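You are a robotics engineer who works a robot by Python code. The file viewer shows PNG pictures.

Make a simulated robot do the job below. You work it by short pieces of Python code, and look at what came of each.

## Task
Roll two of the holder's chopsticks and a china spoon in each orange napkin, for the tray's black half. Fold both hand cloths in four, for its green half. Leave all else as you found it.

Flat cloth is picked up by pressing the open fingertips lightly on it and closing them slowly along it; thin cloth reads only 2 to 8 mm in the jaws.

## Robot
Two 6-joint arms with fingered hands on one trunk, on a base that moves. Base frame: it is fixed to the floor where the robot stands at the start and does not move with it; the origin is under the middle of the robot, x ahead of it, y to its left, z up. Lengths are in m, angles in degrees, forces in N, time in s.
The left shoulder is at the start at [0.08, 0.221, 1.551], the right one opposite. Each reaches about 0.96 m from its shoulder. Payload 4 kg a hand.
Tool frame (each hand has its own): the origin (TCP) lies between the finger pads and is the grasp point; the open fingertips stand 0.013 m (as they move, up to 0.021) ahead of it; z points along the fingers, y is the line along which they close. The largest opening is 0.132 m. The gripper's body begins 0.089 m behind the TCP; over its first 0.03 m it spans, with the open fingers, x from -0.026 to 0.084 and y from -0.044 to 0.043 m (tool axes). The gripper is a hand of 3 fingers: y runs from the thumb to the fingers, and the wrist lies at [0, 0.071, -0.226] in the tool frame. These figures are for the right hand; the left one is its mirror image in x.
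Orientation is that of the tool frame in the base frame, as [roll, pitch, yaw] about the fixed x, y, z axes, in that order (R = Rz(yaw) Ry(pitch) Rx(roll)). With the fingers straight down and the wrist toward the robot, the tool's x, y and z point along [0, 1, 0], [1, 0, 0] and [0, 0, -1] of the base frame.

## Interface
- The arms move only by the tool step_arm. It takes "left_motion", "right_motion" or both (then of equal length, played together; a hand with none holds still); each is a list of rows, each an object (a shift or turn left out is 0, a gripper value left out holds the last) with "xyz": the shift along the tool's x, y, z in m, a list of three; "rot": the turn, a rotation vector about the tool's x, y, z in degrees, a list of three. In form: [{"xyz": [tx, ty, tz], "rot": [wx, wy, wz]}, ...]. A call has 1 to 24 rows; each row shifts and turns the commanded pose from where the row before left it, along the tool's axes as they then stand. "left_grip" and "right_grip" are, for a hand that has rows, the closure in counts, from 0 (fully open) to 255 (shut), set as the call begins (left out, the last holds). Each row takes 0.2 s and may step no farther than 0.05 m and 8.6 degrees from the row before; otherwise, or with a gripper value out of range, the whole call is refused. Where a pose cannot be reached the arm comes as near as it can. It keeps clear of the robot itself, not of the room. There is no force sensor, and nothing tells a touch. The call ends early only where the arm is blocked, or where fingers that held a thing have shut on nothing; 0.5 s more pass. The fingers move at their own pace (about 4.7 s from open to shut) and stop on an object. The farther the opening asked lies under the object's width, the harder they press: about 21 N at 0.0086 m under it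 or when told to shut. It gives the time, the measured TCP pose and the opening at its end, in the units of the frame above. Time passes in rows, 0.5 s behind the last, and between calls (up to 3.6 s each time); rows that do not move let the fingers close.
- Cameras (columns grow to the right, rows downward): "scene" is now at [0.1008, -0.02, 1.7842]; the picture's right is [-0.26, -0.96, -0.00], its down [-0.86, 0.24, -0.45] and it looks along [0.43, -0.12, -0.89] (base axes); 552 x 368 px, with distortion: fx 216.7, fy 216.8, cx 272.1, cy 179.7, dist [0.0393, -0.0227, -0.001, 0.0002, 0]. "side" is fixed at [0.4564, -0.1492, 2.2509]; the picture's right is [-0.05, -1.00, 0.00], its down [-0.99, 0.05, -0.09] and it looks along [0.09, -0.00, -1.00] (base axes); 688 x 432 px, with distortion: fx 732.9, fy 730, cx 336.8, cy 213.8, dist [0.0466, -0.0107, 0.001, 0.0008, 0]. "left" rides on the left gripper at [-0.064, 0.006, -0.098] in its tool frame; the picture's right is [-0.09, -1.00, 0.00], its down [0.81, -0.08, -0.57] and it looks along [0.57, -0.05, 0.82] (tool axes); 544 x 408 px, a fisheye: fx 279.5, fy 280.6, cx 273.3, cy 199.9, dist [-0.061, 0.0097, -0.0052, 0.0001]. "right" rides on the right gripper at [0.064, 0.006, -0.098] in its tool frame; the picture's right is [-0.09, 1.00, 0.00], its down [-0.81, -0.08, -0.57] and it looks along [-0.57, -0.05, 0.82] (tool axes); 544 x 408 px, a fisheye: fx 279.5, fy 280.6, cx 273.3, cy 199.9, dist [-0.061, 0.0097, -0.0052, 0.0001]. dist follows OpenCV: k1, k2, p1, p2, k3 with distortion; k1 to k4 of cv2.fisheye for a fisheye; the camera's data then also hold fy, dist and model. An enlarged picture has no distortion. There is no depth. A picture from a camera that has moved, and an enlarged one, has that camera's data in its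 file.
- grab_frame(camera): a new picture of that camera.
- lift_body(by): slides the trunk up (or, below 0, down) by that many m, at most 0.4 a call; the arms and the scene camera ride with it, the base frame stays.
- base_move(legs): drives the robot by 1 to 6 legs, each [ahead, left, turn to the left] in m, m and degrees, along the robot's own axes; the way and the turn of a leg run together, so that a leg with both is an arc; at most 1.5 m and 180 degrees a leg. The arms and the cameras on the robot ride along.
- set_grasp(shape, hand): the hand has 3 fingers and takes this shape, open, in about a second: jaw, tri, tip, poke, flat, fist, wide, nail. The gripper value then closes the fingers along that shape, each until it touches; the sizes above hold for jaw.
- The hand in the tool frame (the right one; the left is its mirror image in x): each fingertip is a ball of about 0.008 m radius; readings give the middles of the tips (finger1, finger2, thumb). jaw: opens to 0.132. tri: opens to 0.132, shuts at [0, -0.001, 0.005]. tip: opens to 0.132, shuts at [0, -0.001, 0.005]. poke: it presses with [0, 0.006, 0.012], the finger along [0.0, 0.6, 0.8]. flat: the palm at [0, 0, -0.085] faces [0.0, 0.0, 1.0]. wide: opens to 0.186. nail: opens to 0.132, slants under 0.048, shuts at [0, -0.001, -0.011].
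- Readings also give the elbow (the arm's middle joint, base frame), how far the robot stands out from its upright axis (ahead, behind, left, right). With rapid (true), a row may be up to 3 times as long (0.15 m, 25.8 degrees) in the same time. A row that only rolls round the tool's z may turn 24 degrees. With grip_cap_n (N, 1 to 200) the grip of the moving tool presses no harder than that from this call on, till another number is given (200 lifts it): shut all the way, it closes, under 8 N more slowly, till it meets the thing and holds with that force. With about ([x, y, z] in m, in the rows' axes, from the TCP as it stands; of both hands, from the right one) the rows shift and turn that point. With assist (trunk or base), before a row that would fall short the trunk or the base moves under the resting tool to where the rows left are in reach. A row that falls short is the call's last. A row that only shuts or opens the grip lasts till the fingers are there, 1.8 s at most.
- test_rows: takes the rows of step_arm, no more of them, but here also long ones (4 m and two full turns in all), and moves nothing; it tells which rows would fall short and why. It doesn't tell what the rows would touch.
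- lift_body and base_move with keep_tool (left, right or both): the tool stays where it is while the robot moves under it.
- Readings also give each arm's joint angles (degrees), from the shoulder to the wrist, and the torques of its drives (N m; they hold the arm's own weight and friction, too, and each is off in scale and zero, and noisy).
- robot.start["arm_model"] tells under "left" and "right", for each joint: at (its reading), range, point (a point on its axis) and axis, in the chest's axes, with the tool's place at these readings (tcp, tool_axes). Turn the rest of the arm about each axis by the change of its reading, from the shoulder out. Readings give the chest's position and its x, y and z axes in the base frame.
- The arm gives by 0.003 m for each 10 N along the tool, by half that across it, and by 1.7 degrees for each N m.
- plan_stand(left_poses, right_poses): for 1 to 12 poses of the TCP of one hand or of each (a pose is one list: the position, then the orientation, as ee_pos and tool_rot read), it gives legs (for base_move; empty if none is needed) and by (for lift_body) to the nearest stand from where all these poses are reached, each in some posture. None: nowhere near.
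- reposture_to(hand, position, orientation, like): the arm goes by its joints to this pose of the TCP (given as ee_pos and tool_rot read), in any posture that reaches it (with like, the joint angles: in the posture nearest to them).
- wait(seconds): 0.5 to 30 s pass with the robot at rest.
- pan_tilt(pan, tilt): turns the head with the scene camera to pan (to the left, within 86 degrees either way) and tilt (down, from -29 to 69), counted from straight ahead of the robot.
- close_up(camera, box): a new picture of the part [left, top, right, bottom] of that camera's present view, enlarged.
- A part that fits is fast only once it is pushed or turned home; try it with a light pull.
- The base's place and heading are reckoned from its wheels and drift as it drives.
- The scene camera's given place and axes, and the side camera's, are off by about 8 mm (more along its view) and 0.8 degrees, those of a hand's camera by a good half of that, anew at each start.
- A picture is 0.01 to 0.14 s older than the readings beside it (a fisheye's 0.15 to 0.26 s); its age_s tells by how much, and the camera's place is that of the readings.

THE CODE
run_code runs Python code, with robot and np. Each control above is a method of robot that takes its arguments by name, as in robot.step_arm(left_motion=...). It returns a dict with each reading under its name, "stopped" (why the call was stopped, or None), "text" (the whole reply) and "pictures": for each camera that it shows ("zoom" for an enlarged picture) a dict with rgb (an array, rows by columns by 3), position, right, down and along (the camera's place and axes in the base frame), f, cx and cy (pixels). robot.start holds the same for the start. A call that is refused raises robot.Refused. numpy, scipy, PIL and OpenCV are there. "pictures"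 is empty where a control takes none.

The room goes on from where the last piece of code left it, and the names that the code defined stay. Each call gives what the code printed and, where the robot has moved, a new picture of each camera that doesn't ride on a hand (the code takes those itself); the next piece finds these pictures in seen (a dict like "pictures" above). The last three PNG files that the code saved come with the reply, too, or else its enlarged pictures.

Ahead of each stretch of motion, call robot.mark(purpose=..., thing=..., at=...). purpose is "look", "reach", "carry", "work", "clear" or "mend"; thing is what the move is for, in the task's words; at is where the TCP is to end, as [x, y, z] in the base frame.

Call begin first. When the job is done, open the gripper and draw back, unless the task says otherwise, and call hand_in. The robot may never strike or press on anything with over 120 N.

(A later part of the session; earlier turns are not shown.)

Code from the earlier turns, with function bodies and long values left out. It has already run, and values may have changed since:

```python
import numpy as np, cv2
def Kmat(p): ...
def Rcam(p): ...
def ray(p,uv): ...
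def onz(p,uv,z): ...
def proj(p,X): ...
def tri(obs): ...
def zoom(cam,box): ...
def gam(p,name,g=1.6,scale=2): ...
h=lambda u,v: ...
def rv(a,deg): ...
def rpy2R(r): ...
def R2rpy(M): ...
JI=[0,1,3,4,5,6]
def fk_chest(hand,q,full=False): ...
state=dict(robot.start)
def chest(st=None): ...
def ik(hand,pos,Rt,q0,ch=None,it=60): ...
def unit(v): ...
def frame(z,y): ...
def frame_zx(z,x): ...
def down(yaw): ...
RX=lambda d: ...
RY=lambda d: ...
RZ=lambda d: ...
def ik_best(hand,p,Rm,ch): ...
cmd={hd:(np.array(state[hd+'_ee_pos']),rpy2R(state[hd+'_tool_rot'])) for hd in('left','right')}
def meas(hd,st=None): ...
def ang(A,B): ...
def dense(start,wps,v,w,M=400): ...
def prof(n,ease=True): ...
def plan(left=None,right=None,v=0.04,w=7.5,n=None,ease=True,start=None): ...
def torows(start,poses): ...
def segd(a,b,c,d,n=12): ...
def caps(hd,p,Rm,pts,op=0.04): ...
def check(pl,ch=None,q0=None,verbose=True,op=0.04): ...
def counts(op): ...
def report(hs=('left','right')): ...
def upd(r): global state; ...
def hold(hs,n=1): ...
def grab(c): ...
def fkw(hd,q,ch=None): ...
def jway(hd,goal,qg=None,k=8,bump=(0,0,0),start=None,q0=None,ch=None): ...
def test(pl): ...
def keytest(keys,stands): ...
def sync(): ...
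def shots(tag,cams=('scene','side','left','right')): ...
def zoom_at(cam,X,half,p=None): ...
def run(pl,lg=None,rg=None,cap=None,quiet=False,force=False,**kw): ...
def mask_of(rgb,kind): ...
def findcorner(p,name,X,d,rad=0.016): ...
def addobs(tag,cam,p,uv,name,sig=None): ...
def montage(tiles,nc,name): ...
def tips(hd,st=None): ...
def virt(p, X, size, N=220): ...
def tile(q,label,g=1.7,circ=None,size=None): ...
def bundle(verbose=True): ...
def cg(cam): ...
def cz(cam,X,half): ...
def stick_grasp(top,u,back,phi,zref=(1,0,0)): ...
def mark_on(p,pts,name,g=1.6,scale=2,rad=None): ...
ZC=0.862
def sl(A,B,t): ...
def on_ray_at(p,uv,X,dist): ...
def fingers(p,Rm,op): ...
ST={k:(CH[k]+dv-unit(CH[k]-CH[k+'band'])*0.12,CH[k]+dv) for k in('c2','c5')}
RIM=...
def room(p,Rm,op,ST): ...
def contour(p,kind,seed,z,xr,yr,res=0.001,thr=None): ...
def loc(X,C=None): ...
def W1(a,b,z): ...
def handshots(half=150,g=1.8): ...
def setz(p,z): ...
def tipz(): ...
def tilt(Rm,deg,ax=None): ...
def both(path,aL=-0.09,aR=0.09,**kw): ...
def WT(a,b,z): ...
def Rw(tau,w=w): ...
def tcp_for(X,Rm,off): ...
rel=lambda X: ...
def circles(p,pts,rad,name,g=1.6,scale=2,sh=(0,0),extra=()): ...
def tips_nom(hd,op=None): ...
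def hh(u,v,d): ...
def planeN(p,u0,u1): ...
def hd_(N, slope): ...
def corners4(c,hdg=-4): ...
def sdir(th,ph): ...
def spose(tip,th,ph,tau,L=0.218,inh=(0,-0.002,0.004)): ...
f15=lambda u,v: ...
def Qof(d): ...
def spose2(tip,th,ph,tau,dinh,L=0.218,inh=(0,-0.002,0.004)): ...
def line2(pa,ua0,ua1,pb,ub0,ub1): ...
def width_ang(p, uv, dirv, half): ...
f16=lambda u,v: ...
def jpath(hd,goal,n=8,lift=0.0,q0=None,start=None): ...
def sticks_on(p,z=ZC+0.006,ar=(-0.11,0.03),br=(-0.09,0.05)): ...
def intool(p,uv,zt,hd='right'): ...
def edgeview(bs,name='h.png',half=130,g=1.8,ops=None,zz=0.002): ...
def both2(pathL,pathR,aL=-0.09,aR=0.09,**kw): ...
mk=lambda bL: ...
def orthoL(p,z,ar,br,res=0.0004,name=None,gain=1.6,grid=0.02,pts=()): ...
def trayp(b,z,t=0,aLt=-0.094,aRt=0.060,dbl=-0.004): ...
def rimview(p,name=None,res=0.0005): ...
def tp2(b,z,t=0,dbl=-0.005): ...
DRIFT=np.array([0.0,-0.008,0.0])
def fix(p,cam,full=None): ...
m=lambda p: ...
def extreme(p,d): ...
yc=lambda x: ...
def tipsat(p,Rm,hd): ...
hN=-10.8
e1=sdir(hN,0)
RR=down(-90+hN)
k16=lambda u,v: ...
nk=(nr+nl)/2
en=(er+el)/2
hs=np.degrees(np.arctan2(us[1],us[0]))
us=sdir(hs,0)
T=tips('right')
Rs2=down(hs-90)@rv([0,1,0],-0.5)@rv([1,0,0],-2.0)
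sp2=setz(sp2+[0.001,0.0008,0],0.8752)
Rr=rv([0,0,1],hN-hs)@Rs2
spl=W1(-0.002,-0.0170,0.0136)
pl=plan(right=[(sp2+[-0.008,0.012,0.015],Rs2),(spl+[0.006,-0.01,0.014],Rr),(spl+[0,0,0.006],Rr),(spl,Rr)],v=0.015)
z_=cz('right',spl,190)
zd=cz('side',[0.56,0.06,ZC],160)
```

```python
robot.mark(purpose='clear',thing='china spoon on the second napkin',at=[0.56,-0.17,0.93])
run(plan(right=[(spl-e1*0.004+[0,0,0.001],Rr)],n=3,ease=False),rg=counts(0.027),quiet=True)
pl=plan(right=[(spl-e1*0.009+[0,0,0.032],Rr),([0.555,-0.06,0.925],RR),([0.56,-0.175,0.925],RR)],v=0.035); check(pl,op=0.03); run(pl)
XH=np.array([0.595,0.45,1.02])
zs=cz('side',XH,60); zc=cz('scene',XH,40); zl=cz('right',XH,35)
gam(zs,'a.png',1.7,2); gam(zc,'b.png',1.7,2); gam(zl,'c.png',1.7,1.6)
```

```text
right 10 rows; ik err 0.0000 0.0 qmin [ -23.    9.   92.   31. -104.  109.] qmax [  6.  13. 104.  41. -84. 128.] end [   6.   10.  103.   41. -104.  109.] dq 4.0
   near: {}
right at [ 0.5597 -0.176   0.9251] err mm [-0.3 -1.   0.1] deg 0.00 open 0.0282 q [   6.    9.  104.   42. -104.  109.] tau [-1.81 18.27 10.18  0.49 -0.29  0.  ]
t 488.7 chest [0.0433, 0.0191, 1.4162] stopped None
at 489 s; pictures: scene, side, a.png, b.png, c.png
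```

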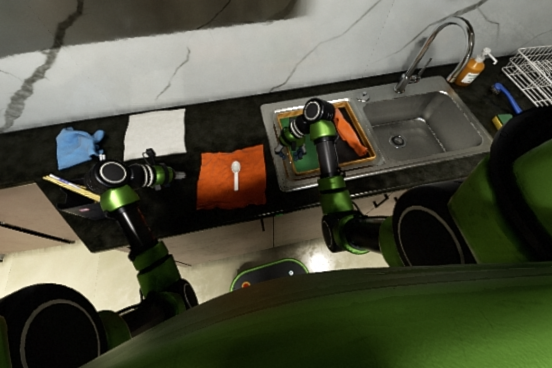

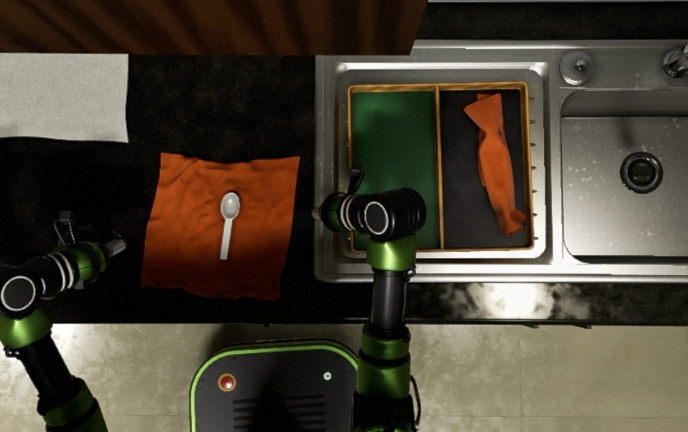

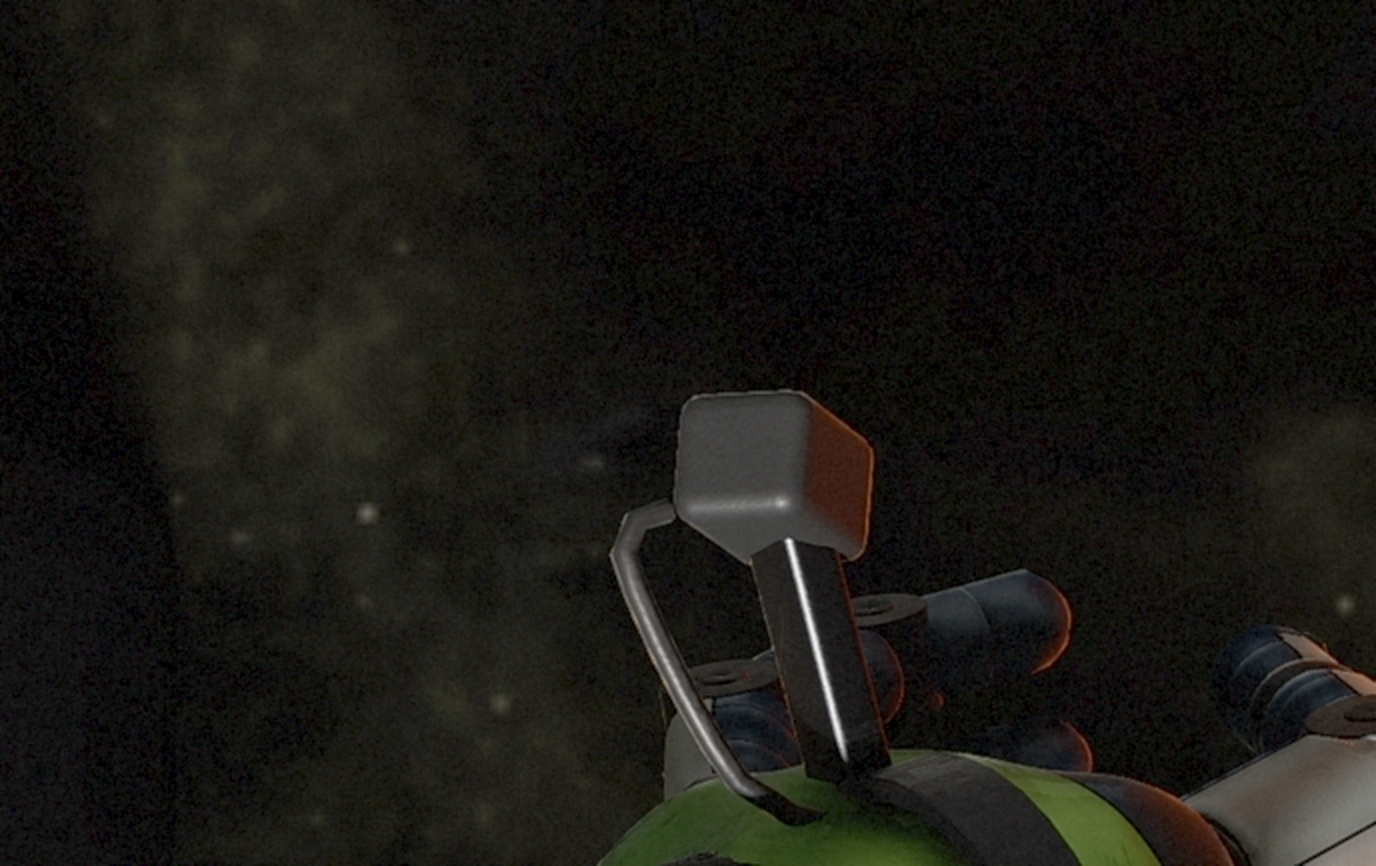

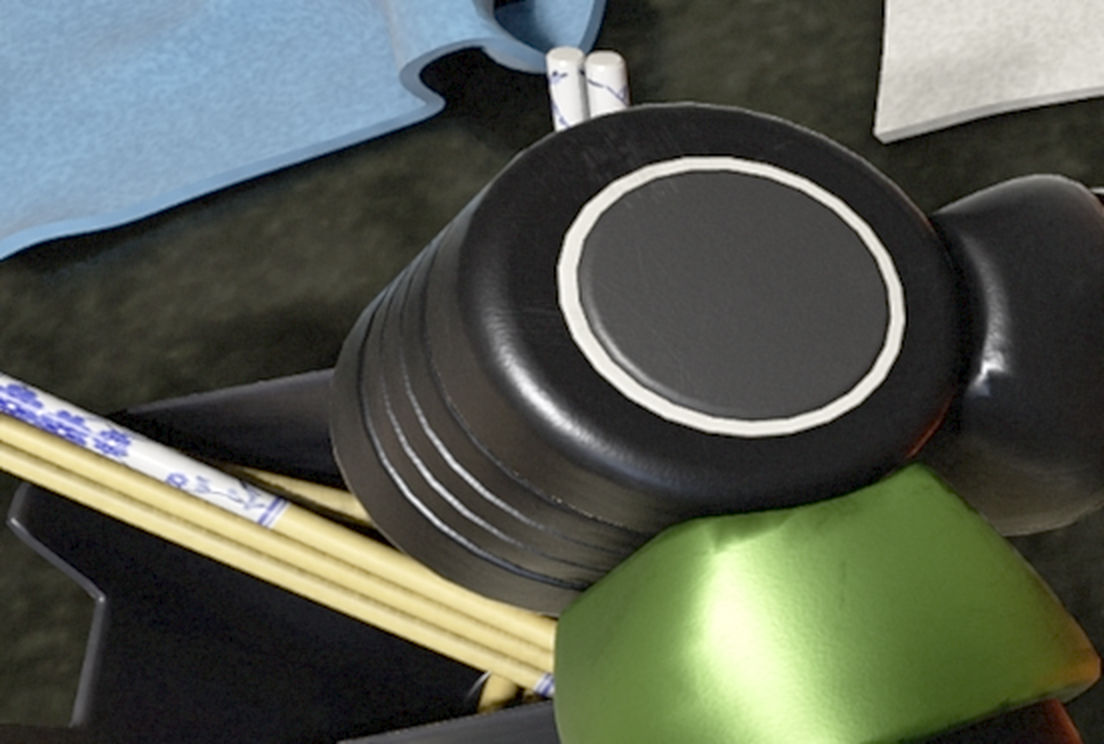

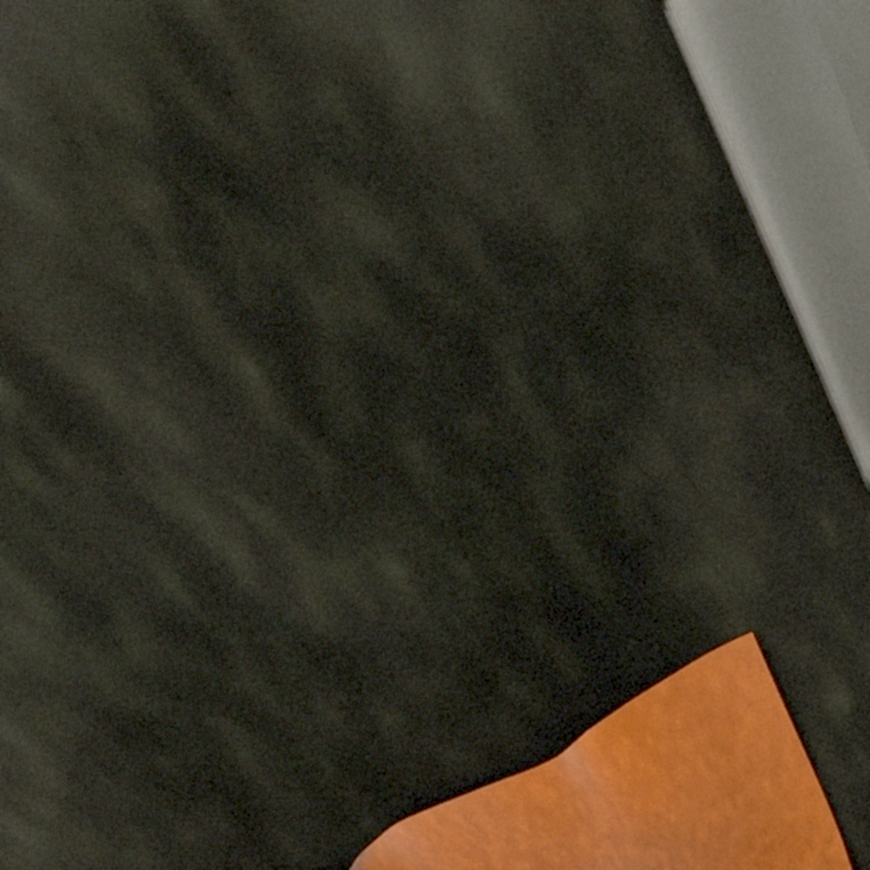

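```python
for k_,v_ in ST.items(): print(k_,np.round(v_,4).tolist())
robot.mark(purpose='reach',thing='chopstick in the holder',at=[0.59,0.415,1.035])
upd(robot.lift_body(by=0.13)); sync(); report()
zc=cz('scene',XH,36); gam(zc,'b.png',1.7,2)
gam(cg('left'),'a.png',1.7,2)
```

```text
c2 [[0.5687, 0.4832, 0.9595], [0.5957, 0.4112, 1.0516]]
c5 [[0.5731, 0.4928, 0.956], [0.5953, 0.4214, 1.0499]]
c6 [[0.5706, 0.4984, 0.9528], [0.6006, 0.4193, 1.0379]]
c3 [[0.5834, 0.4845, 0.9667], [0.6314, 0.4268, 1.0604]]
c4 [[0.5861, 0.4923, 0.968], [0.6342, 0.4347, 1.0617]]
left at [0.5514 0.2545 1.0951] err mm [0. 0. 0.] deg 0.00 open 0.0211 q [  14.    0.  119.   45. -104.   85.] tau [-0.35  7.81  9.7   0.66  0.43 -0.07]
right at [ 0.5601 -0.1762  1.0542] err mm [0. 0. 0.] deg 0.00 open 0.0282 q [   6.    9.  104.   41. -104.  109.] tau [-1.1  18.01 10.69  0.7  -0.41  0.07]
t 490.9 chest [0.0438, 0.0193, 1.5463] stopped None
at 491 s; pictures: scene, side, b.png, a.png
```

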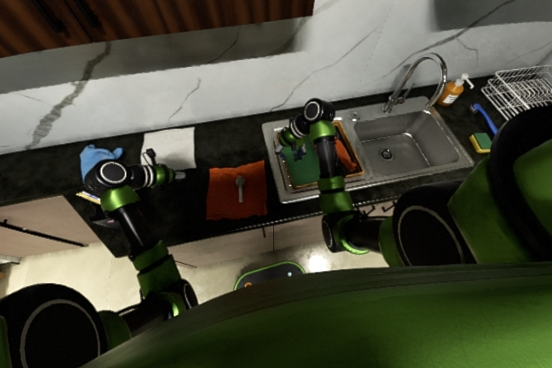

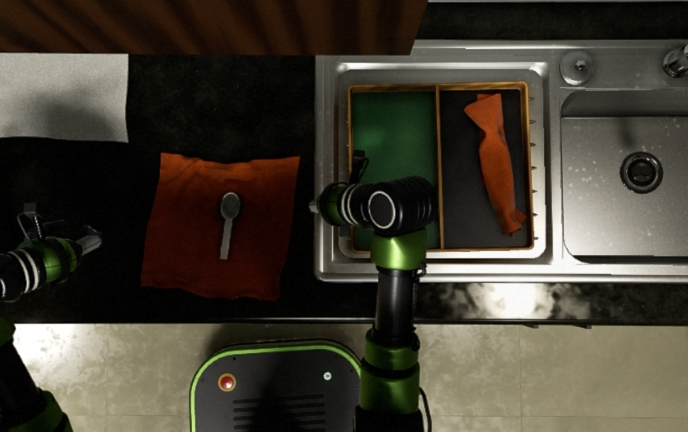

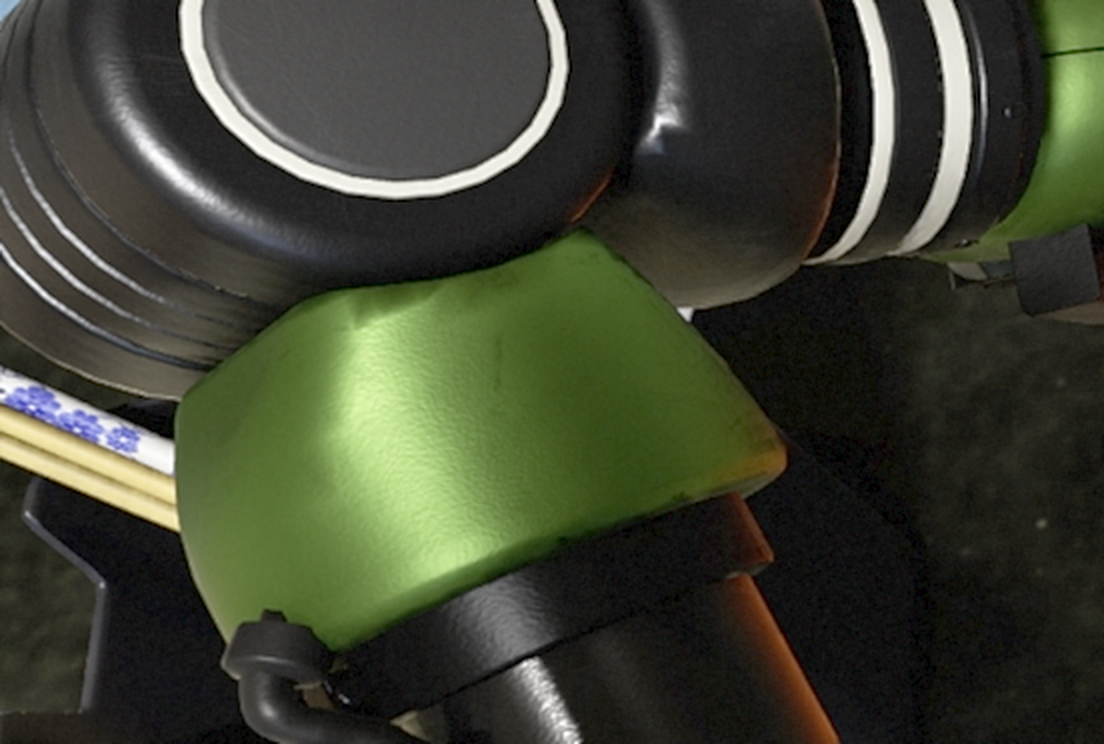

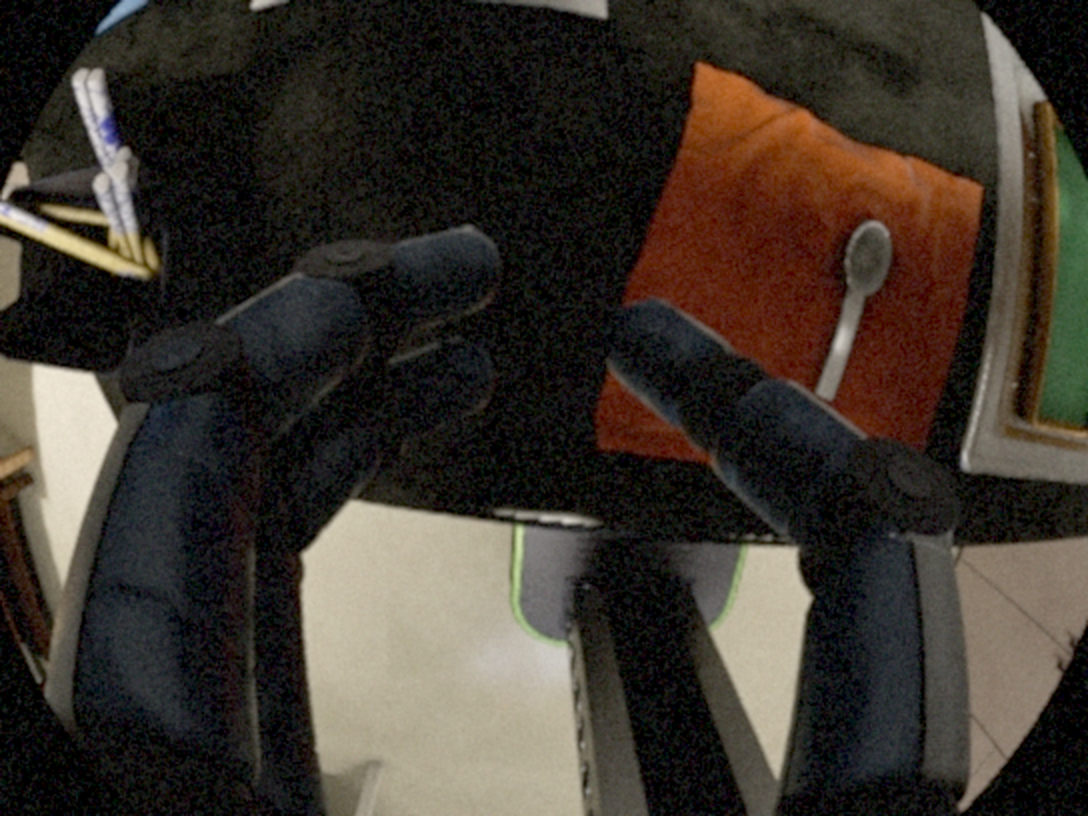

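```python
if 'ST_old' not in globals():
    ST_old={k:(v[0].copy(),v[1].copy()) for k,v in ST.items()}; RIM_old=[r.copy() for r in RIM]
    ST={k:(v[0]+DRIFT,v[1]+DRIFT) for k,v in ST_old.items()}; RIM=[r+DRIFT for r in RIM_old]
zL0=cz('left',np.array([0.605,0.42,1.04]),50)
mark_on(zL0,[v[1] for v in ST.values()],'a.png',g=1.7,scale=2)
print([ (k,(proj(zL0,v[1])[0]*2).round()) for k,v in ST.items()])
for nm in ST:
    b_,t_=ST[nm]; u=unit(t_-b_); oth={k:v for k,v in ST.items() if k!=nm}
    best=[]
    for phi in range(-90,91,10):
        for back in(0.016,0.02):
            gp,gR=stick_grasp(t_,u,back,phi)
            best.append((round(room(gp,gR,0.007,oth)[0],4),round(room(gp,gR,0.016,oth)[0],4),phi,back))
    print(nm,u.round(2),sorted(best,reverse=True)[:6])
```

```text
[('c2', array([581., 914.])), ('c5', array([541., 914.])), ('c6', array([604., 907.])), ('c3', array([407., 681.])), ('c4', array([349., 653.]))]
c2 [ 0.23 -0.6   0.77] [(np.float64(-0.0043), np.float64(-0.0006), -30, 0.016), (np.float64(-0.0044), np.float64(-0.0005), 50, 0.016), (np.float64(-0.0047), np.float64(-0.0006), 50, 0.02), (np.float64(-0.0048), np.float64(-0.0006), -30, 0.02), (np.float64(-0.0052), np.float64(-0.001), -20, 0.016), (np.float64(-0.0053), np.float64(-0.0014), 40, 0.016)]
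c5 [ 0.19 -0.59  0.78] [(np.float64(-0.0024), np.float64(0.0004), -90, 0.016), (np.float64(-0.0025), np.float64(-0.0005), -90, 0.02), (np.float64(-0.0041), np.float64(-0.0009), -80, 0.02), (np.float64(-0.0041), np.float64(-0.001), -80, 0.016), (np.float64(-0.0045), np.float64(-0.0034), 60, 0.016), (np.float64(-0.0047), np.float64(-0.0041), 60, 0.02)]
c6 [ 0.25 -0.66  0.71] [(np.float64(-0.001), np.float64(-0.0025), 30, 0.016), (np.float64(-0.0011), np.float64(0.0002), 20, 0.016), (np.float64(-0.0012), np.float64(-0.0002), 20, 0.02), (np.float64(-0.0013), np.float64(-0.003), 30, 0.02), (np.float64(-0.0025), np.float64(0.0007), 10, 0.02), (np.float64(-0.0025), np.float64(0.0006), 10, 0.016)]
c3 [ 0.4  -0.48  0.78] [(np.float64(0.0012), np.float64(0.0052), -60, 0.02), (np.float64(0.0012), np.float64(0.0052), -60, 0.016), (np.float64(-0.0001), np.float64(0.0034), 90, 0.02), (np.float64(-0.0001), np.float64(0.0034), 90, 0.016), (np.float64(-0.0002), np.float64(0.0038), -50, 0.02), (np.float64(-0.0002), np.float64(0.0038), -50, 0.016)]
c4 [ 0.4  -0.48  0.78] [(np.float64(0.0023), np.float64(0.0055), -70, 0.02), (np.float64(0.0022), np.float64(0.0053), -70, 0.016), (np.float64(0.0018), np.float64(0.0056), -60, 0.02), (np.float64(0.0018), np.float64(0.0056), -60, 0.016), (np.float64(0.0005), np.float64(0.0042), -50, 0.02), (np.float64(0.0005), np.float64(0.0042), -50, 0.016)]
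at 491 s; pictures: a.png
```

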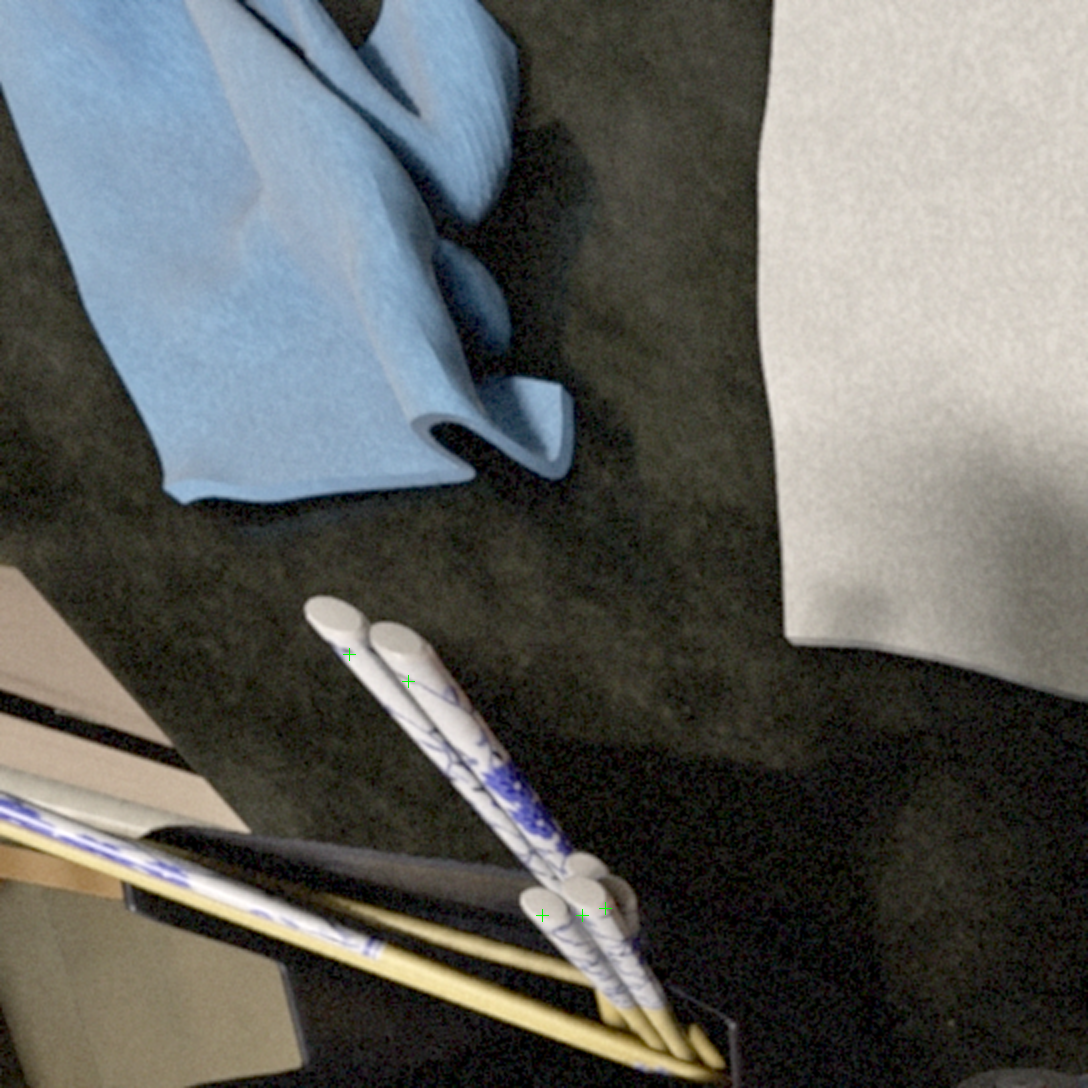

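```python
ch=chest()
for nm in('c3','c4'):
    b_,t_=ST[nm]; u=unit(t_-b_); oth={k:v for k,v in ST.items() if k!=nm}
    for phi in(-80,-70,-60,-50,-40,-30,0,30,60):
        gp,gR=stick_grasp(t_,u,0.02,phi)
        r_=ik_best('left',gp,gR,ch)
        print(nm,phi,'z',gR[:,2].round(2),'wrist',(gp+gR@[0,0.071,-0.226]).round(2),r_[0][JI].round(),np.round(r_[1:3],3),np.round(room(gp,gR,0.007,oth)[0],4),room(gp,gR,0.007,oth)[1])
```

```text
c3 -80 z [0.16 0.88 0.46] wrist [0.52 0.22 0.97] [  -3.   17.   37. -121.  -60. -172.] [0.001 0.619] -0.0072 c5
c3 -70 z [0.31 0.87 0.38] wrist [0.49 0.23 0.99] [  -1.    7.   57. -117.  -44.  172.] [0.01  6.055] -0.0023 c5
c3 -60 z [0.46 0.84 0.28] wrist [0.46 0.25 1.02] [   2.   -0.   71. -110.  -29.  169.] [0. 0.] 0.0012 c4
c3 -50 z [0.59 0.79 0.18] wrist [0.44 0.28 1.05] [  6.  -6.  81. -91. -15. 148.] [0. 0.] -0.0002 c4
c3 -40 z [0.7  0.71 0.08] wrist [0.42 0.3  1.07] [ 11.  -9.  89.  -8. -10.  65.] [0. 0.] -0.0015 c4
c3 -30 z [ 0.79  0.61 -0.03] wrist [0.41 0.33 1.1 ] [ 18. -11.  94.  33. -23.  22.] [0. 0.] -0.003 c4
c3 0 z [ 0.92  0.21 -0.34] wrist [0.41 0.44 1.16] [ 34.  -4.  99.  49. -72.   8.] [0. 0.] -0.0071 c4
c3 30 z [ 0.79 -0.24 -0.56] wrist [0.47 0.54 1.19] [  40.   13.   84.   53. -108.    5.] [0. 0.] -0.0128 c2
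c3 60 z [ 0.46 -0.63 -0.62] wrist [0.57 0.62 1.19] [  40.   37.   46.   47. -115.   -7.] [ 0.055 13.357] -0.0063 c5
c4 -80 z [0.16 0.88 0.46] wrist [0.53 0.23 0.97] [  -2.   18.   37. -122.  -59. -172.] [0.    0.147] -0.0038 c5
c4 -70 z [0.31 0.87 0.38] wrist [0.49 0.24 1.  ] [   0.    7.   57. -118.  -43.  172.] [0.01  6.583] 0.0023 c5
c4 -60 z [0.46 0.84 0.28] wrist [0.46 0.26 1.02] [   3.   -0.   70. -111.  -28.  169.] [0. 0.] 0.0018 c3
c4 -50 z [0.59 0.79 0.18] wrist [0.44 0.28 1.05] [  7.  -5.  81. -90. -14. 147.] [0. 0.] 0.0005 c3
c4 -40 z [0.7  0.71 0.08] wrist [0.42 0.31 1.07] [ 13.  -8.  88.  -1. -10.  57.] [0. 0.] -0.0008 c3
c4 -30 z [ 0.79  0.61 -0.03] wrist [0.41 0.34 1.1 ] [ 19. -10.  94.  35. -24.  20.] [0. 0.] -0.0022 c3
c4 0 z [ 0.92  0.21 -0.34] wrist [0.42 0.45 1.16] [ 35.  -3.  98.  49. -72.   7.] [0. 0.] -0.0064 c3
c4 30 z [ 0.79 -0.24 -0.56] wrist [0.48 0.55 1.19] [  41.   14.   82.   53. -108.    5.] [0. 0.] -0.0124 c5
c4 60 z [ 0.46 -0.63 -0.62] wrist [0.58 0.62 1.19] [  40.   39.   42.   46. -115.   -9.] [ 0.052 12.687] -0.0062 c3
at 491 s; pictures: none, as the robot has not moved
```

```python
b_,t_=ST['c3']; u3=unit(t_-b_); t3=t_+[0.005,0,0]
gp,gR=stick_grasp(t3,u3,0.020,-32); pre=gp+u3*0.05-gR[:,2]*0.025
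p0,R0=cmd['left']
wl=[([0.575,0.30,1.11],sl(R0,gR,0.55)),(pre,gR)]
pl=plan(left=wl,v=0.035,w=7.5); check(pl,op=0.02); test(pl)
print(min(room(p,Rm,0.02,ST) for p,Rm in pl['left']), pre)
print([room(gp+u3*s-gR[:,2]*t,gR,0.018,{k:v for k,v in ST.items() if k not in('c3','c4')}) for s,t in[(0.04,0.015),(0.03,0.008),(0.02,0.004),(0.01,0.002),(0,0)]])
```

```text
left 12 rows; ik err 0.0000 0.0 qmin [   3.  -15.  101.    6. -102.   51.] qmax [ 12.  -1. 126.  42. -24.  84.] end [  9. -12. 101.   7. -24.  51.] dq 10.0
   near: {'c2': (0.024, 'fing', 11), 'c5': (0.031, 'fing', 11), 'c3': (0.033, 'fing', 11)}
every row is in reach
left fingertips at the last pose, as now bent (base frame): [[0.626, 0.395, 1.106], [0.616, 0.407, 1.087], [0.638, 0.378, 1.073]]
(np.float64(0.02009659897492931), 'c3') [0.62627954 0.38649038 1.08411837]
[(np.float64(0.025371657776110362), 'c5'), (np.float64(0.0227298957096896), 'c5'), (np.float64(0.021399783553157498), 'c5'), (np.float64(0.020974880983798197), 'c5'), (np.float64(0.02075759454232451), 'c5')]
at 491 s; pictures: scene, side
```

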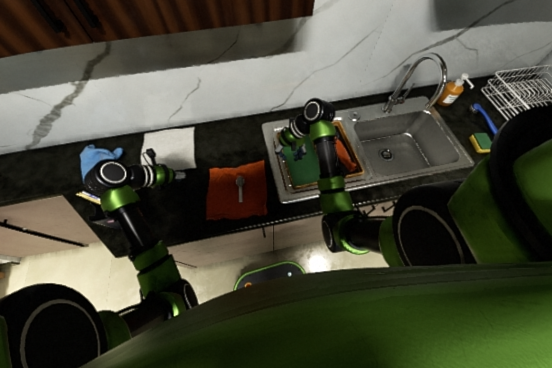

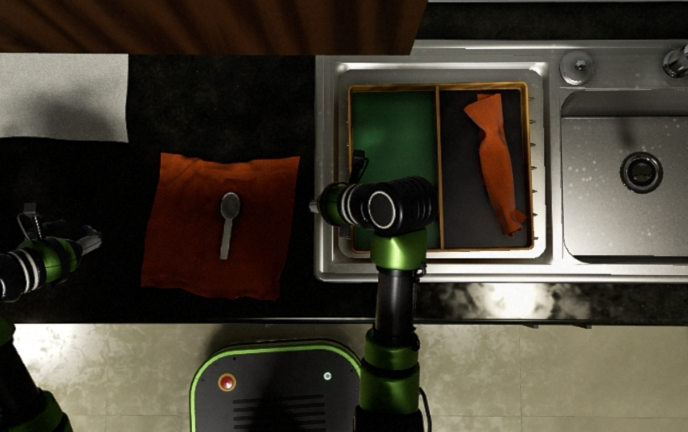

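```python
robot.mark(purpose='reach',thing='third chopstick in the holder',at=gp.round(3).tolist())
run(pl,lg=counts(0.018))
zL1=cz('left',t3-u3*0.02,80); mark_on(zL1,[v[1] for v in ST.values()],'a.png',g=1.7,scale=2)
zc=cz('scene',XH+[0.02,-0.02,0.01],25); gam(zc,'b.png',1.7,2)
```

```text
left at [0.6258 0.387  1.0857] err mm [-0.5  0.5  1.6] deg 0.24 open 0.0183 q [  9. -12. 102.   9. -24.  49.] tau [-0.27  5.41  9.11  0.07  1.12 -0.03]
t 493.8 chest [0.0433, 0.0193, 1.5463] stopped None
at 494 s; pictures: scene, side, a.png, b.png
```

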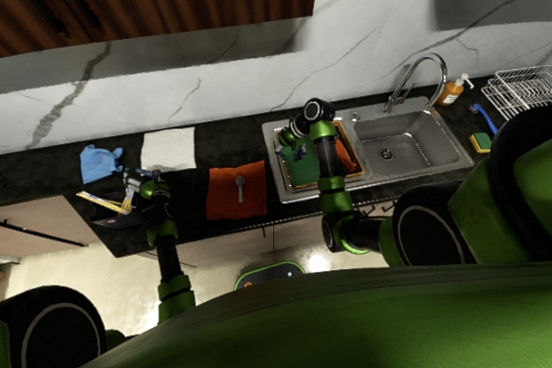

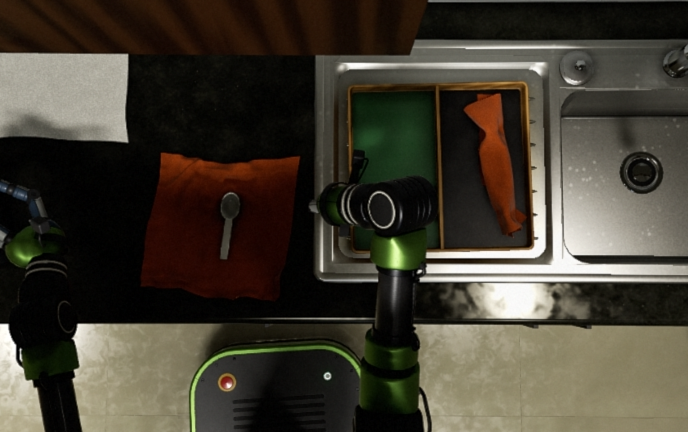

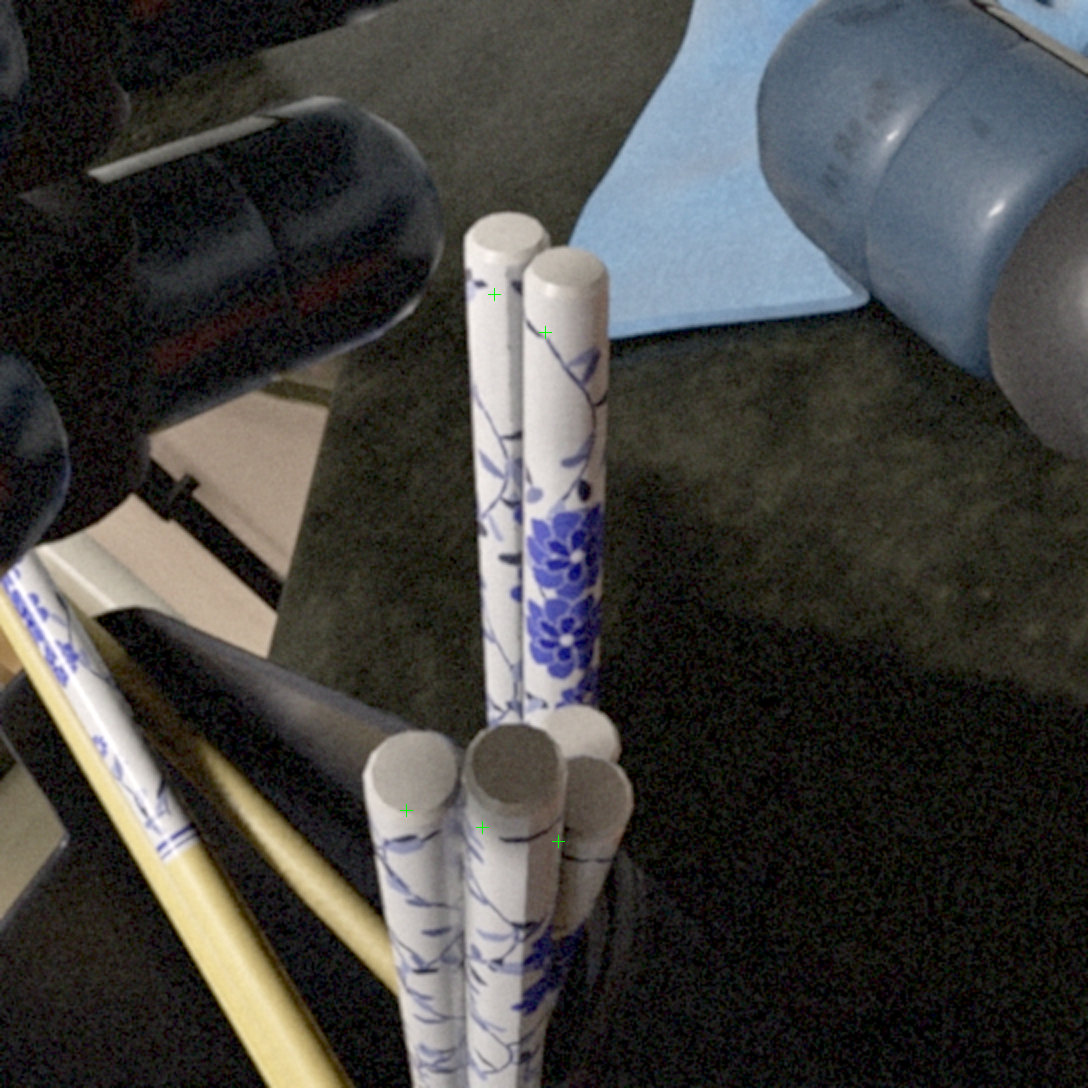

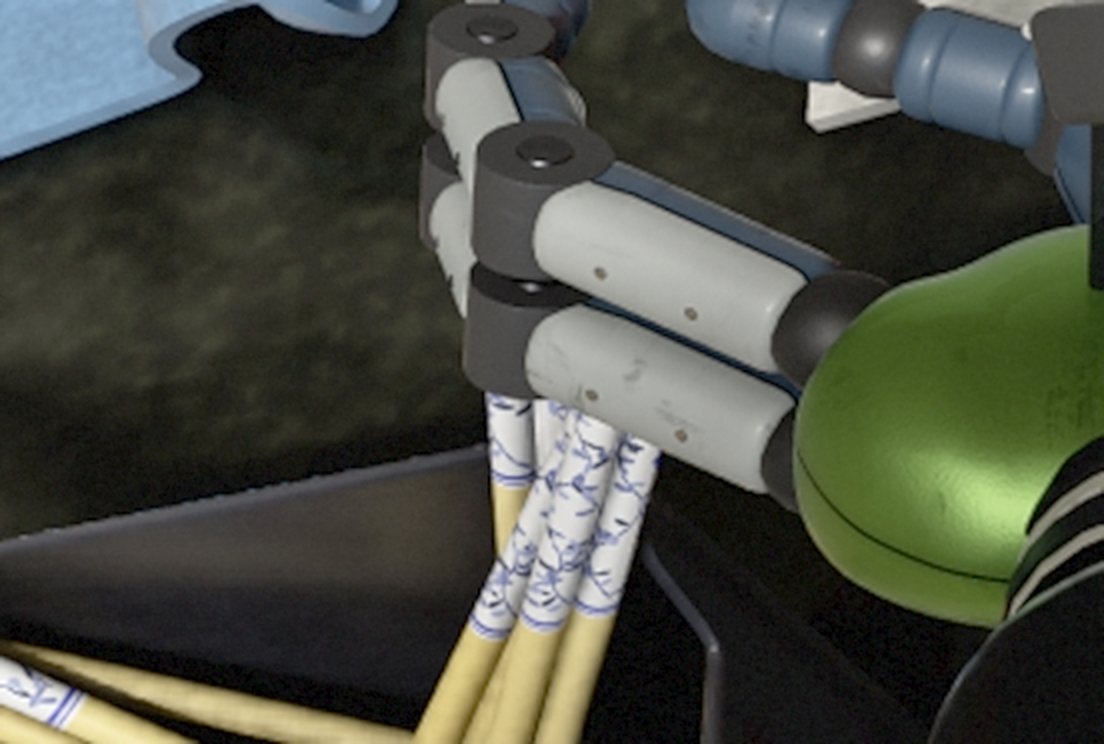

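```python
t3,e=tri([(zL0,h(398,638)),(zL1,h(567,269))]); print(t3,e)
t4,e=tri([(zL0,h(335,613)),(zL1,h(507,233))]); print(t4,e,np.linalg.norm(t3-t4))
for nm,a_,b_ in(('c5',(543,903),(413,770)),('c2',(583,893),(513,764)),('c7',(587,868),(580,735)),('c6',(612,895),(595,793))):
    X,e=tri([(zL0,h(*a_)),(zL1,h(*b_))]); print(nm,X.round(4),e)
    if nm in ST: d_=X-ST[nm][1]; ST[nm]=(ST[nm][0]+d_,X)
    else: ST[nm]=(X-unit([0.25,-0.62,0.74])*0.12,X)
def axis2(pa,a1,a2,pb,b1,b2):
    n1=np.cross(ray(pa,h(*a1))[0],ray(pa,h(*a2))[0]); n2=np.cross(ray(pb,h(*b1))[0],ray(pb,h(*b2))[0]); u=unit(np.cross(n1,n2)); return u*np.sign(u[2]), np.degrees(np.arccos(abs(unit(n1)@unit(n2))))
print(axis2(zL0,(398,638),(553,852),zL1,(567,269),(560,700)))
print(axis2(zL0,(335,613),(545,875),zL1,(507,233),(520,715)))
b4=on_ray_at(zc,h(511,478),t4,0.0805); print([ (x.round(4),unit(t4-x).round(3)) for x in b4], [(proj(zL1,x)[0]*2).round() for x in b4],[(proj(zL0,x)[0]*2).round() for x in b4])
pm,Rm=meas('left'); print('c4-c3 in tool',Rm.T@(t4-t3))
```

```text
[0.63651553 0.41717161 1.06259123] [0.0008, 0.0008]
[0.63755322 0.42310717 1.06571766] [0.0007, 0.0007] 0.006788392401445842
c5 [0.5955 0.4029 1.0592] [0.0001, 0.0001]
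c2 [0.598  0.3944 1.0595] [0.0002, 0.0002]
c7 [0.6067 0.4077 1.0445] [0.0003, 0.0003]
c6 [0.6007 0.3971 1.0503] [0.0003, 0.0003]
(array([ 0.16858221, -0.57189153,  0.8028201 ]), np.float64(5.2862200019362655))
(array([ 0.14280786, -0.5854638 ,  0.79802134]), np.float64(5.695891255742136))
[(array([0.6041, 0.4576, 1.0011]), array([ 0.415, -0.428,  0.803])), (array([0.5582, 0.414 , 1.0754]), array([ 0.986,  0.113, -0.12 ]))] [array([490., 882.]), array([-259., 1140.])] [array([569., 921.]), array([ 423., 1085.])]
c4-c3 in tool [2.22606258e-06 5.08531265e-03 4.49687243e-03]
at 494 s; pictures: none, as the robot has not moved
```

```python
u3=unit([0.40,-0.46,0.79]); ST['c3']=(t3-u3*0.12,t3); ST['c4']=(t4-u3*0.12,t4)
sync()
gp,gR=stick_grasp(t3,u3,0.021,-38); gp=gp-gR[:,2]*0.001+gR[:,1]*0.001
pl=plan(left=[(gp+u3*0.028-gR[:,2]*0.012,gR),(gp+u3*0.008-gR[:,2]*0.004,gR),(gp,gR)],v=0.012); check(pl,op=0.018)
print([np.round(room(p,Rm,0.018,ST)[0],4) for p,Rm in pl['left']])
run(pl)
zL2=cz('left',gp,70); mark_on(zL2,[t3,t4,t3-u3*0.04]+list(tips('left')),'a.png',g=1.7,scale=2)
zc=cz('scene',gp,18); mark_on(zc,[t3,t4]+list(tips('left')),'b.png',g=1.7,scale=2)
```

```text
left 7 rows; ik err 0.0000 0.0 qmin [  8. -12.  91.  -7. -23.  51.] qmax [ 12.  -9. 100.   7. -13.  66.] end [ 12.  -9.  91.   7. -13.  51.] dq 8.0
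   near: {'c2': (-0.014, 'fing', 6), 'c5': (-0.018, 'fing', 6), 'c3': (0.003, 'fing', 6)}
[np.float64(0.0178), np.float64(0.0127), np.float64(0.0092), np.float64(0.0061), np.float64(0.0043), np.float64(0.0029), np.float64(0.0024)]
left at [0.6234 0.424  1.0459] err mm [-0.9 -0.3 -0.5] deg 0.45 open 0.0183 q [ 12. -10.  91.   7. -13.  51.] tau [-0.42  5.17  9.88 -0.09  0.96 -0.04]
t 496.4 chest [0.0432, 0.0193, 1.5463] stopped None
at 496 s; pictures: scene, side, a.png, b.png
```

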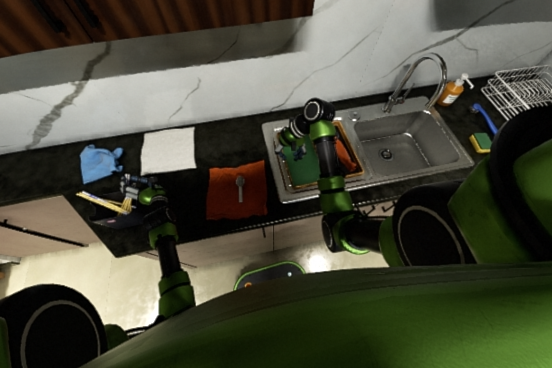

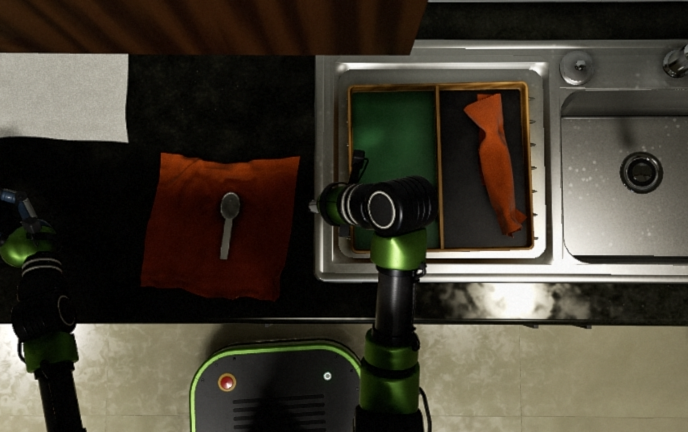

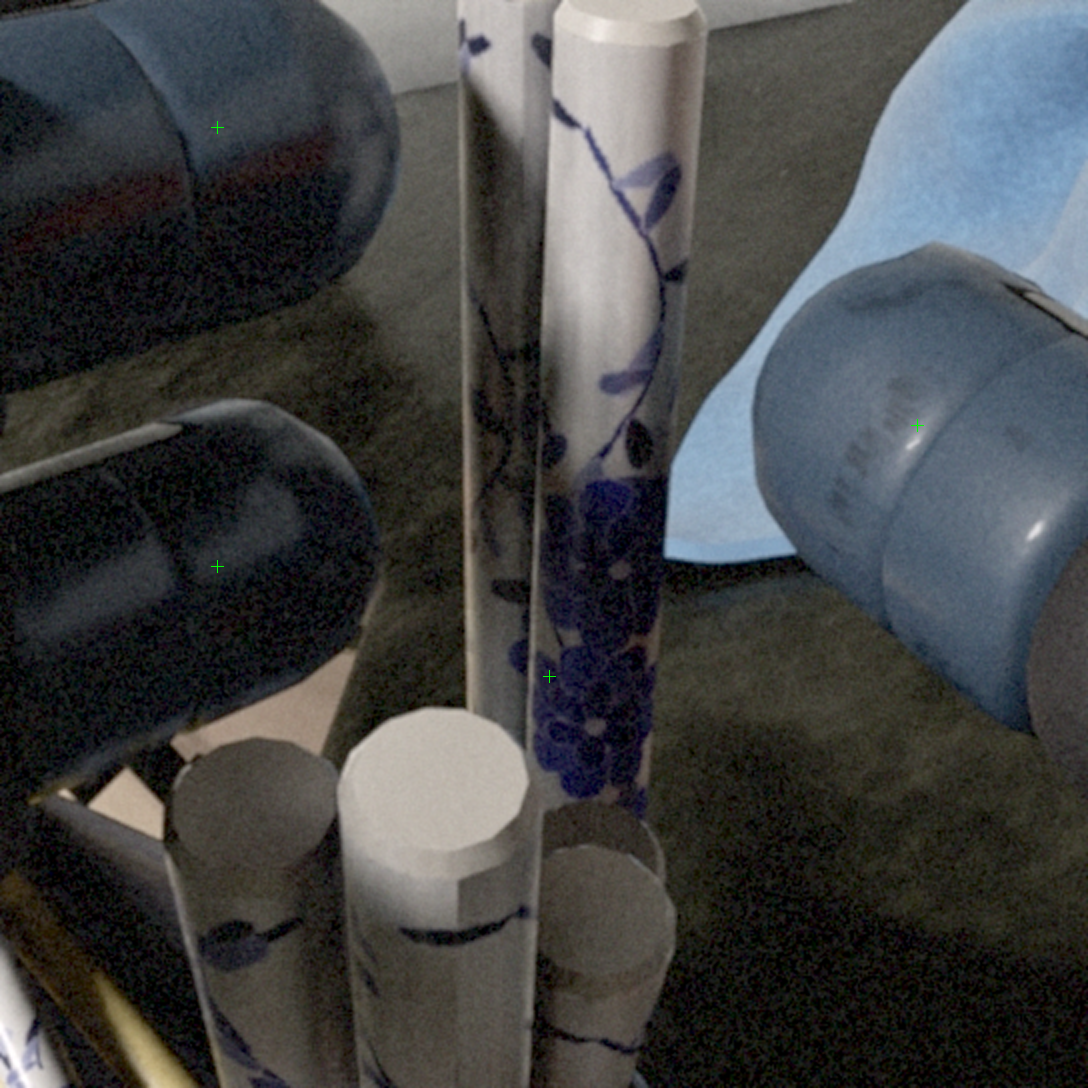

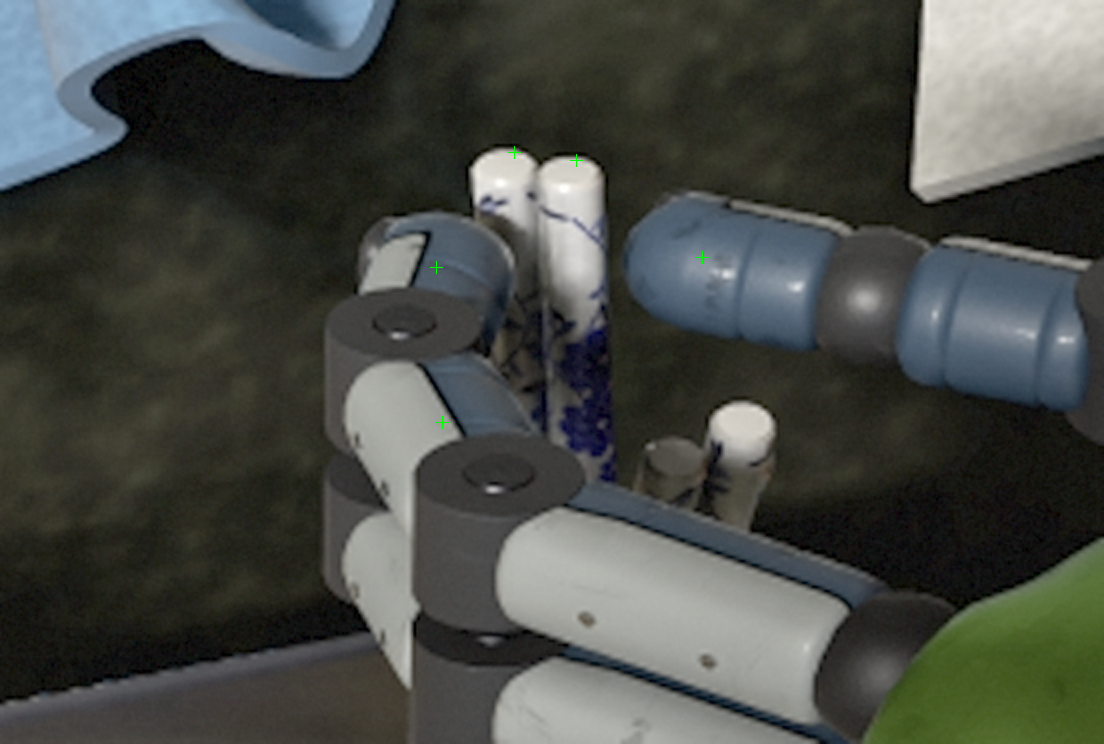

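```python
zL3=cz('left',t3,45); gam(zL3,'a.png',1.7,2)
pm,Rm=meas('left')
print((proj(zL2,t3)[0]*2).round(),(proj(zL3,t3)[0]*2).round(),(proj(zL3,t4)[0]*2).round())
print('thumb',tri([(zc,h(690,258)),(zL2,h(909,415))]),tips('left')[2])
print('f1',tri([(zc,h(447,278)),(zL2,h(230,140))]),tips('left')[:2])
```

```text
[627. -44.] [585. 234.] [428. 162.]
thumb (array([0.63719673, 0.41821234, 1.03481043]), [0.0003, 0.0003]) [0.63635559 0.41658908 1.0351431 ]
f1 (array([0.62172598, 0.43116755, 1.06520411]), [0.0005, 0.0005]) [[0.62262936 0.43218198 1.06601545]
 [0.61206081 0.44214673 1.04699048]]
at 496 s; pictures: a.png
```

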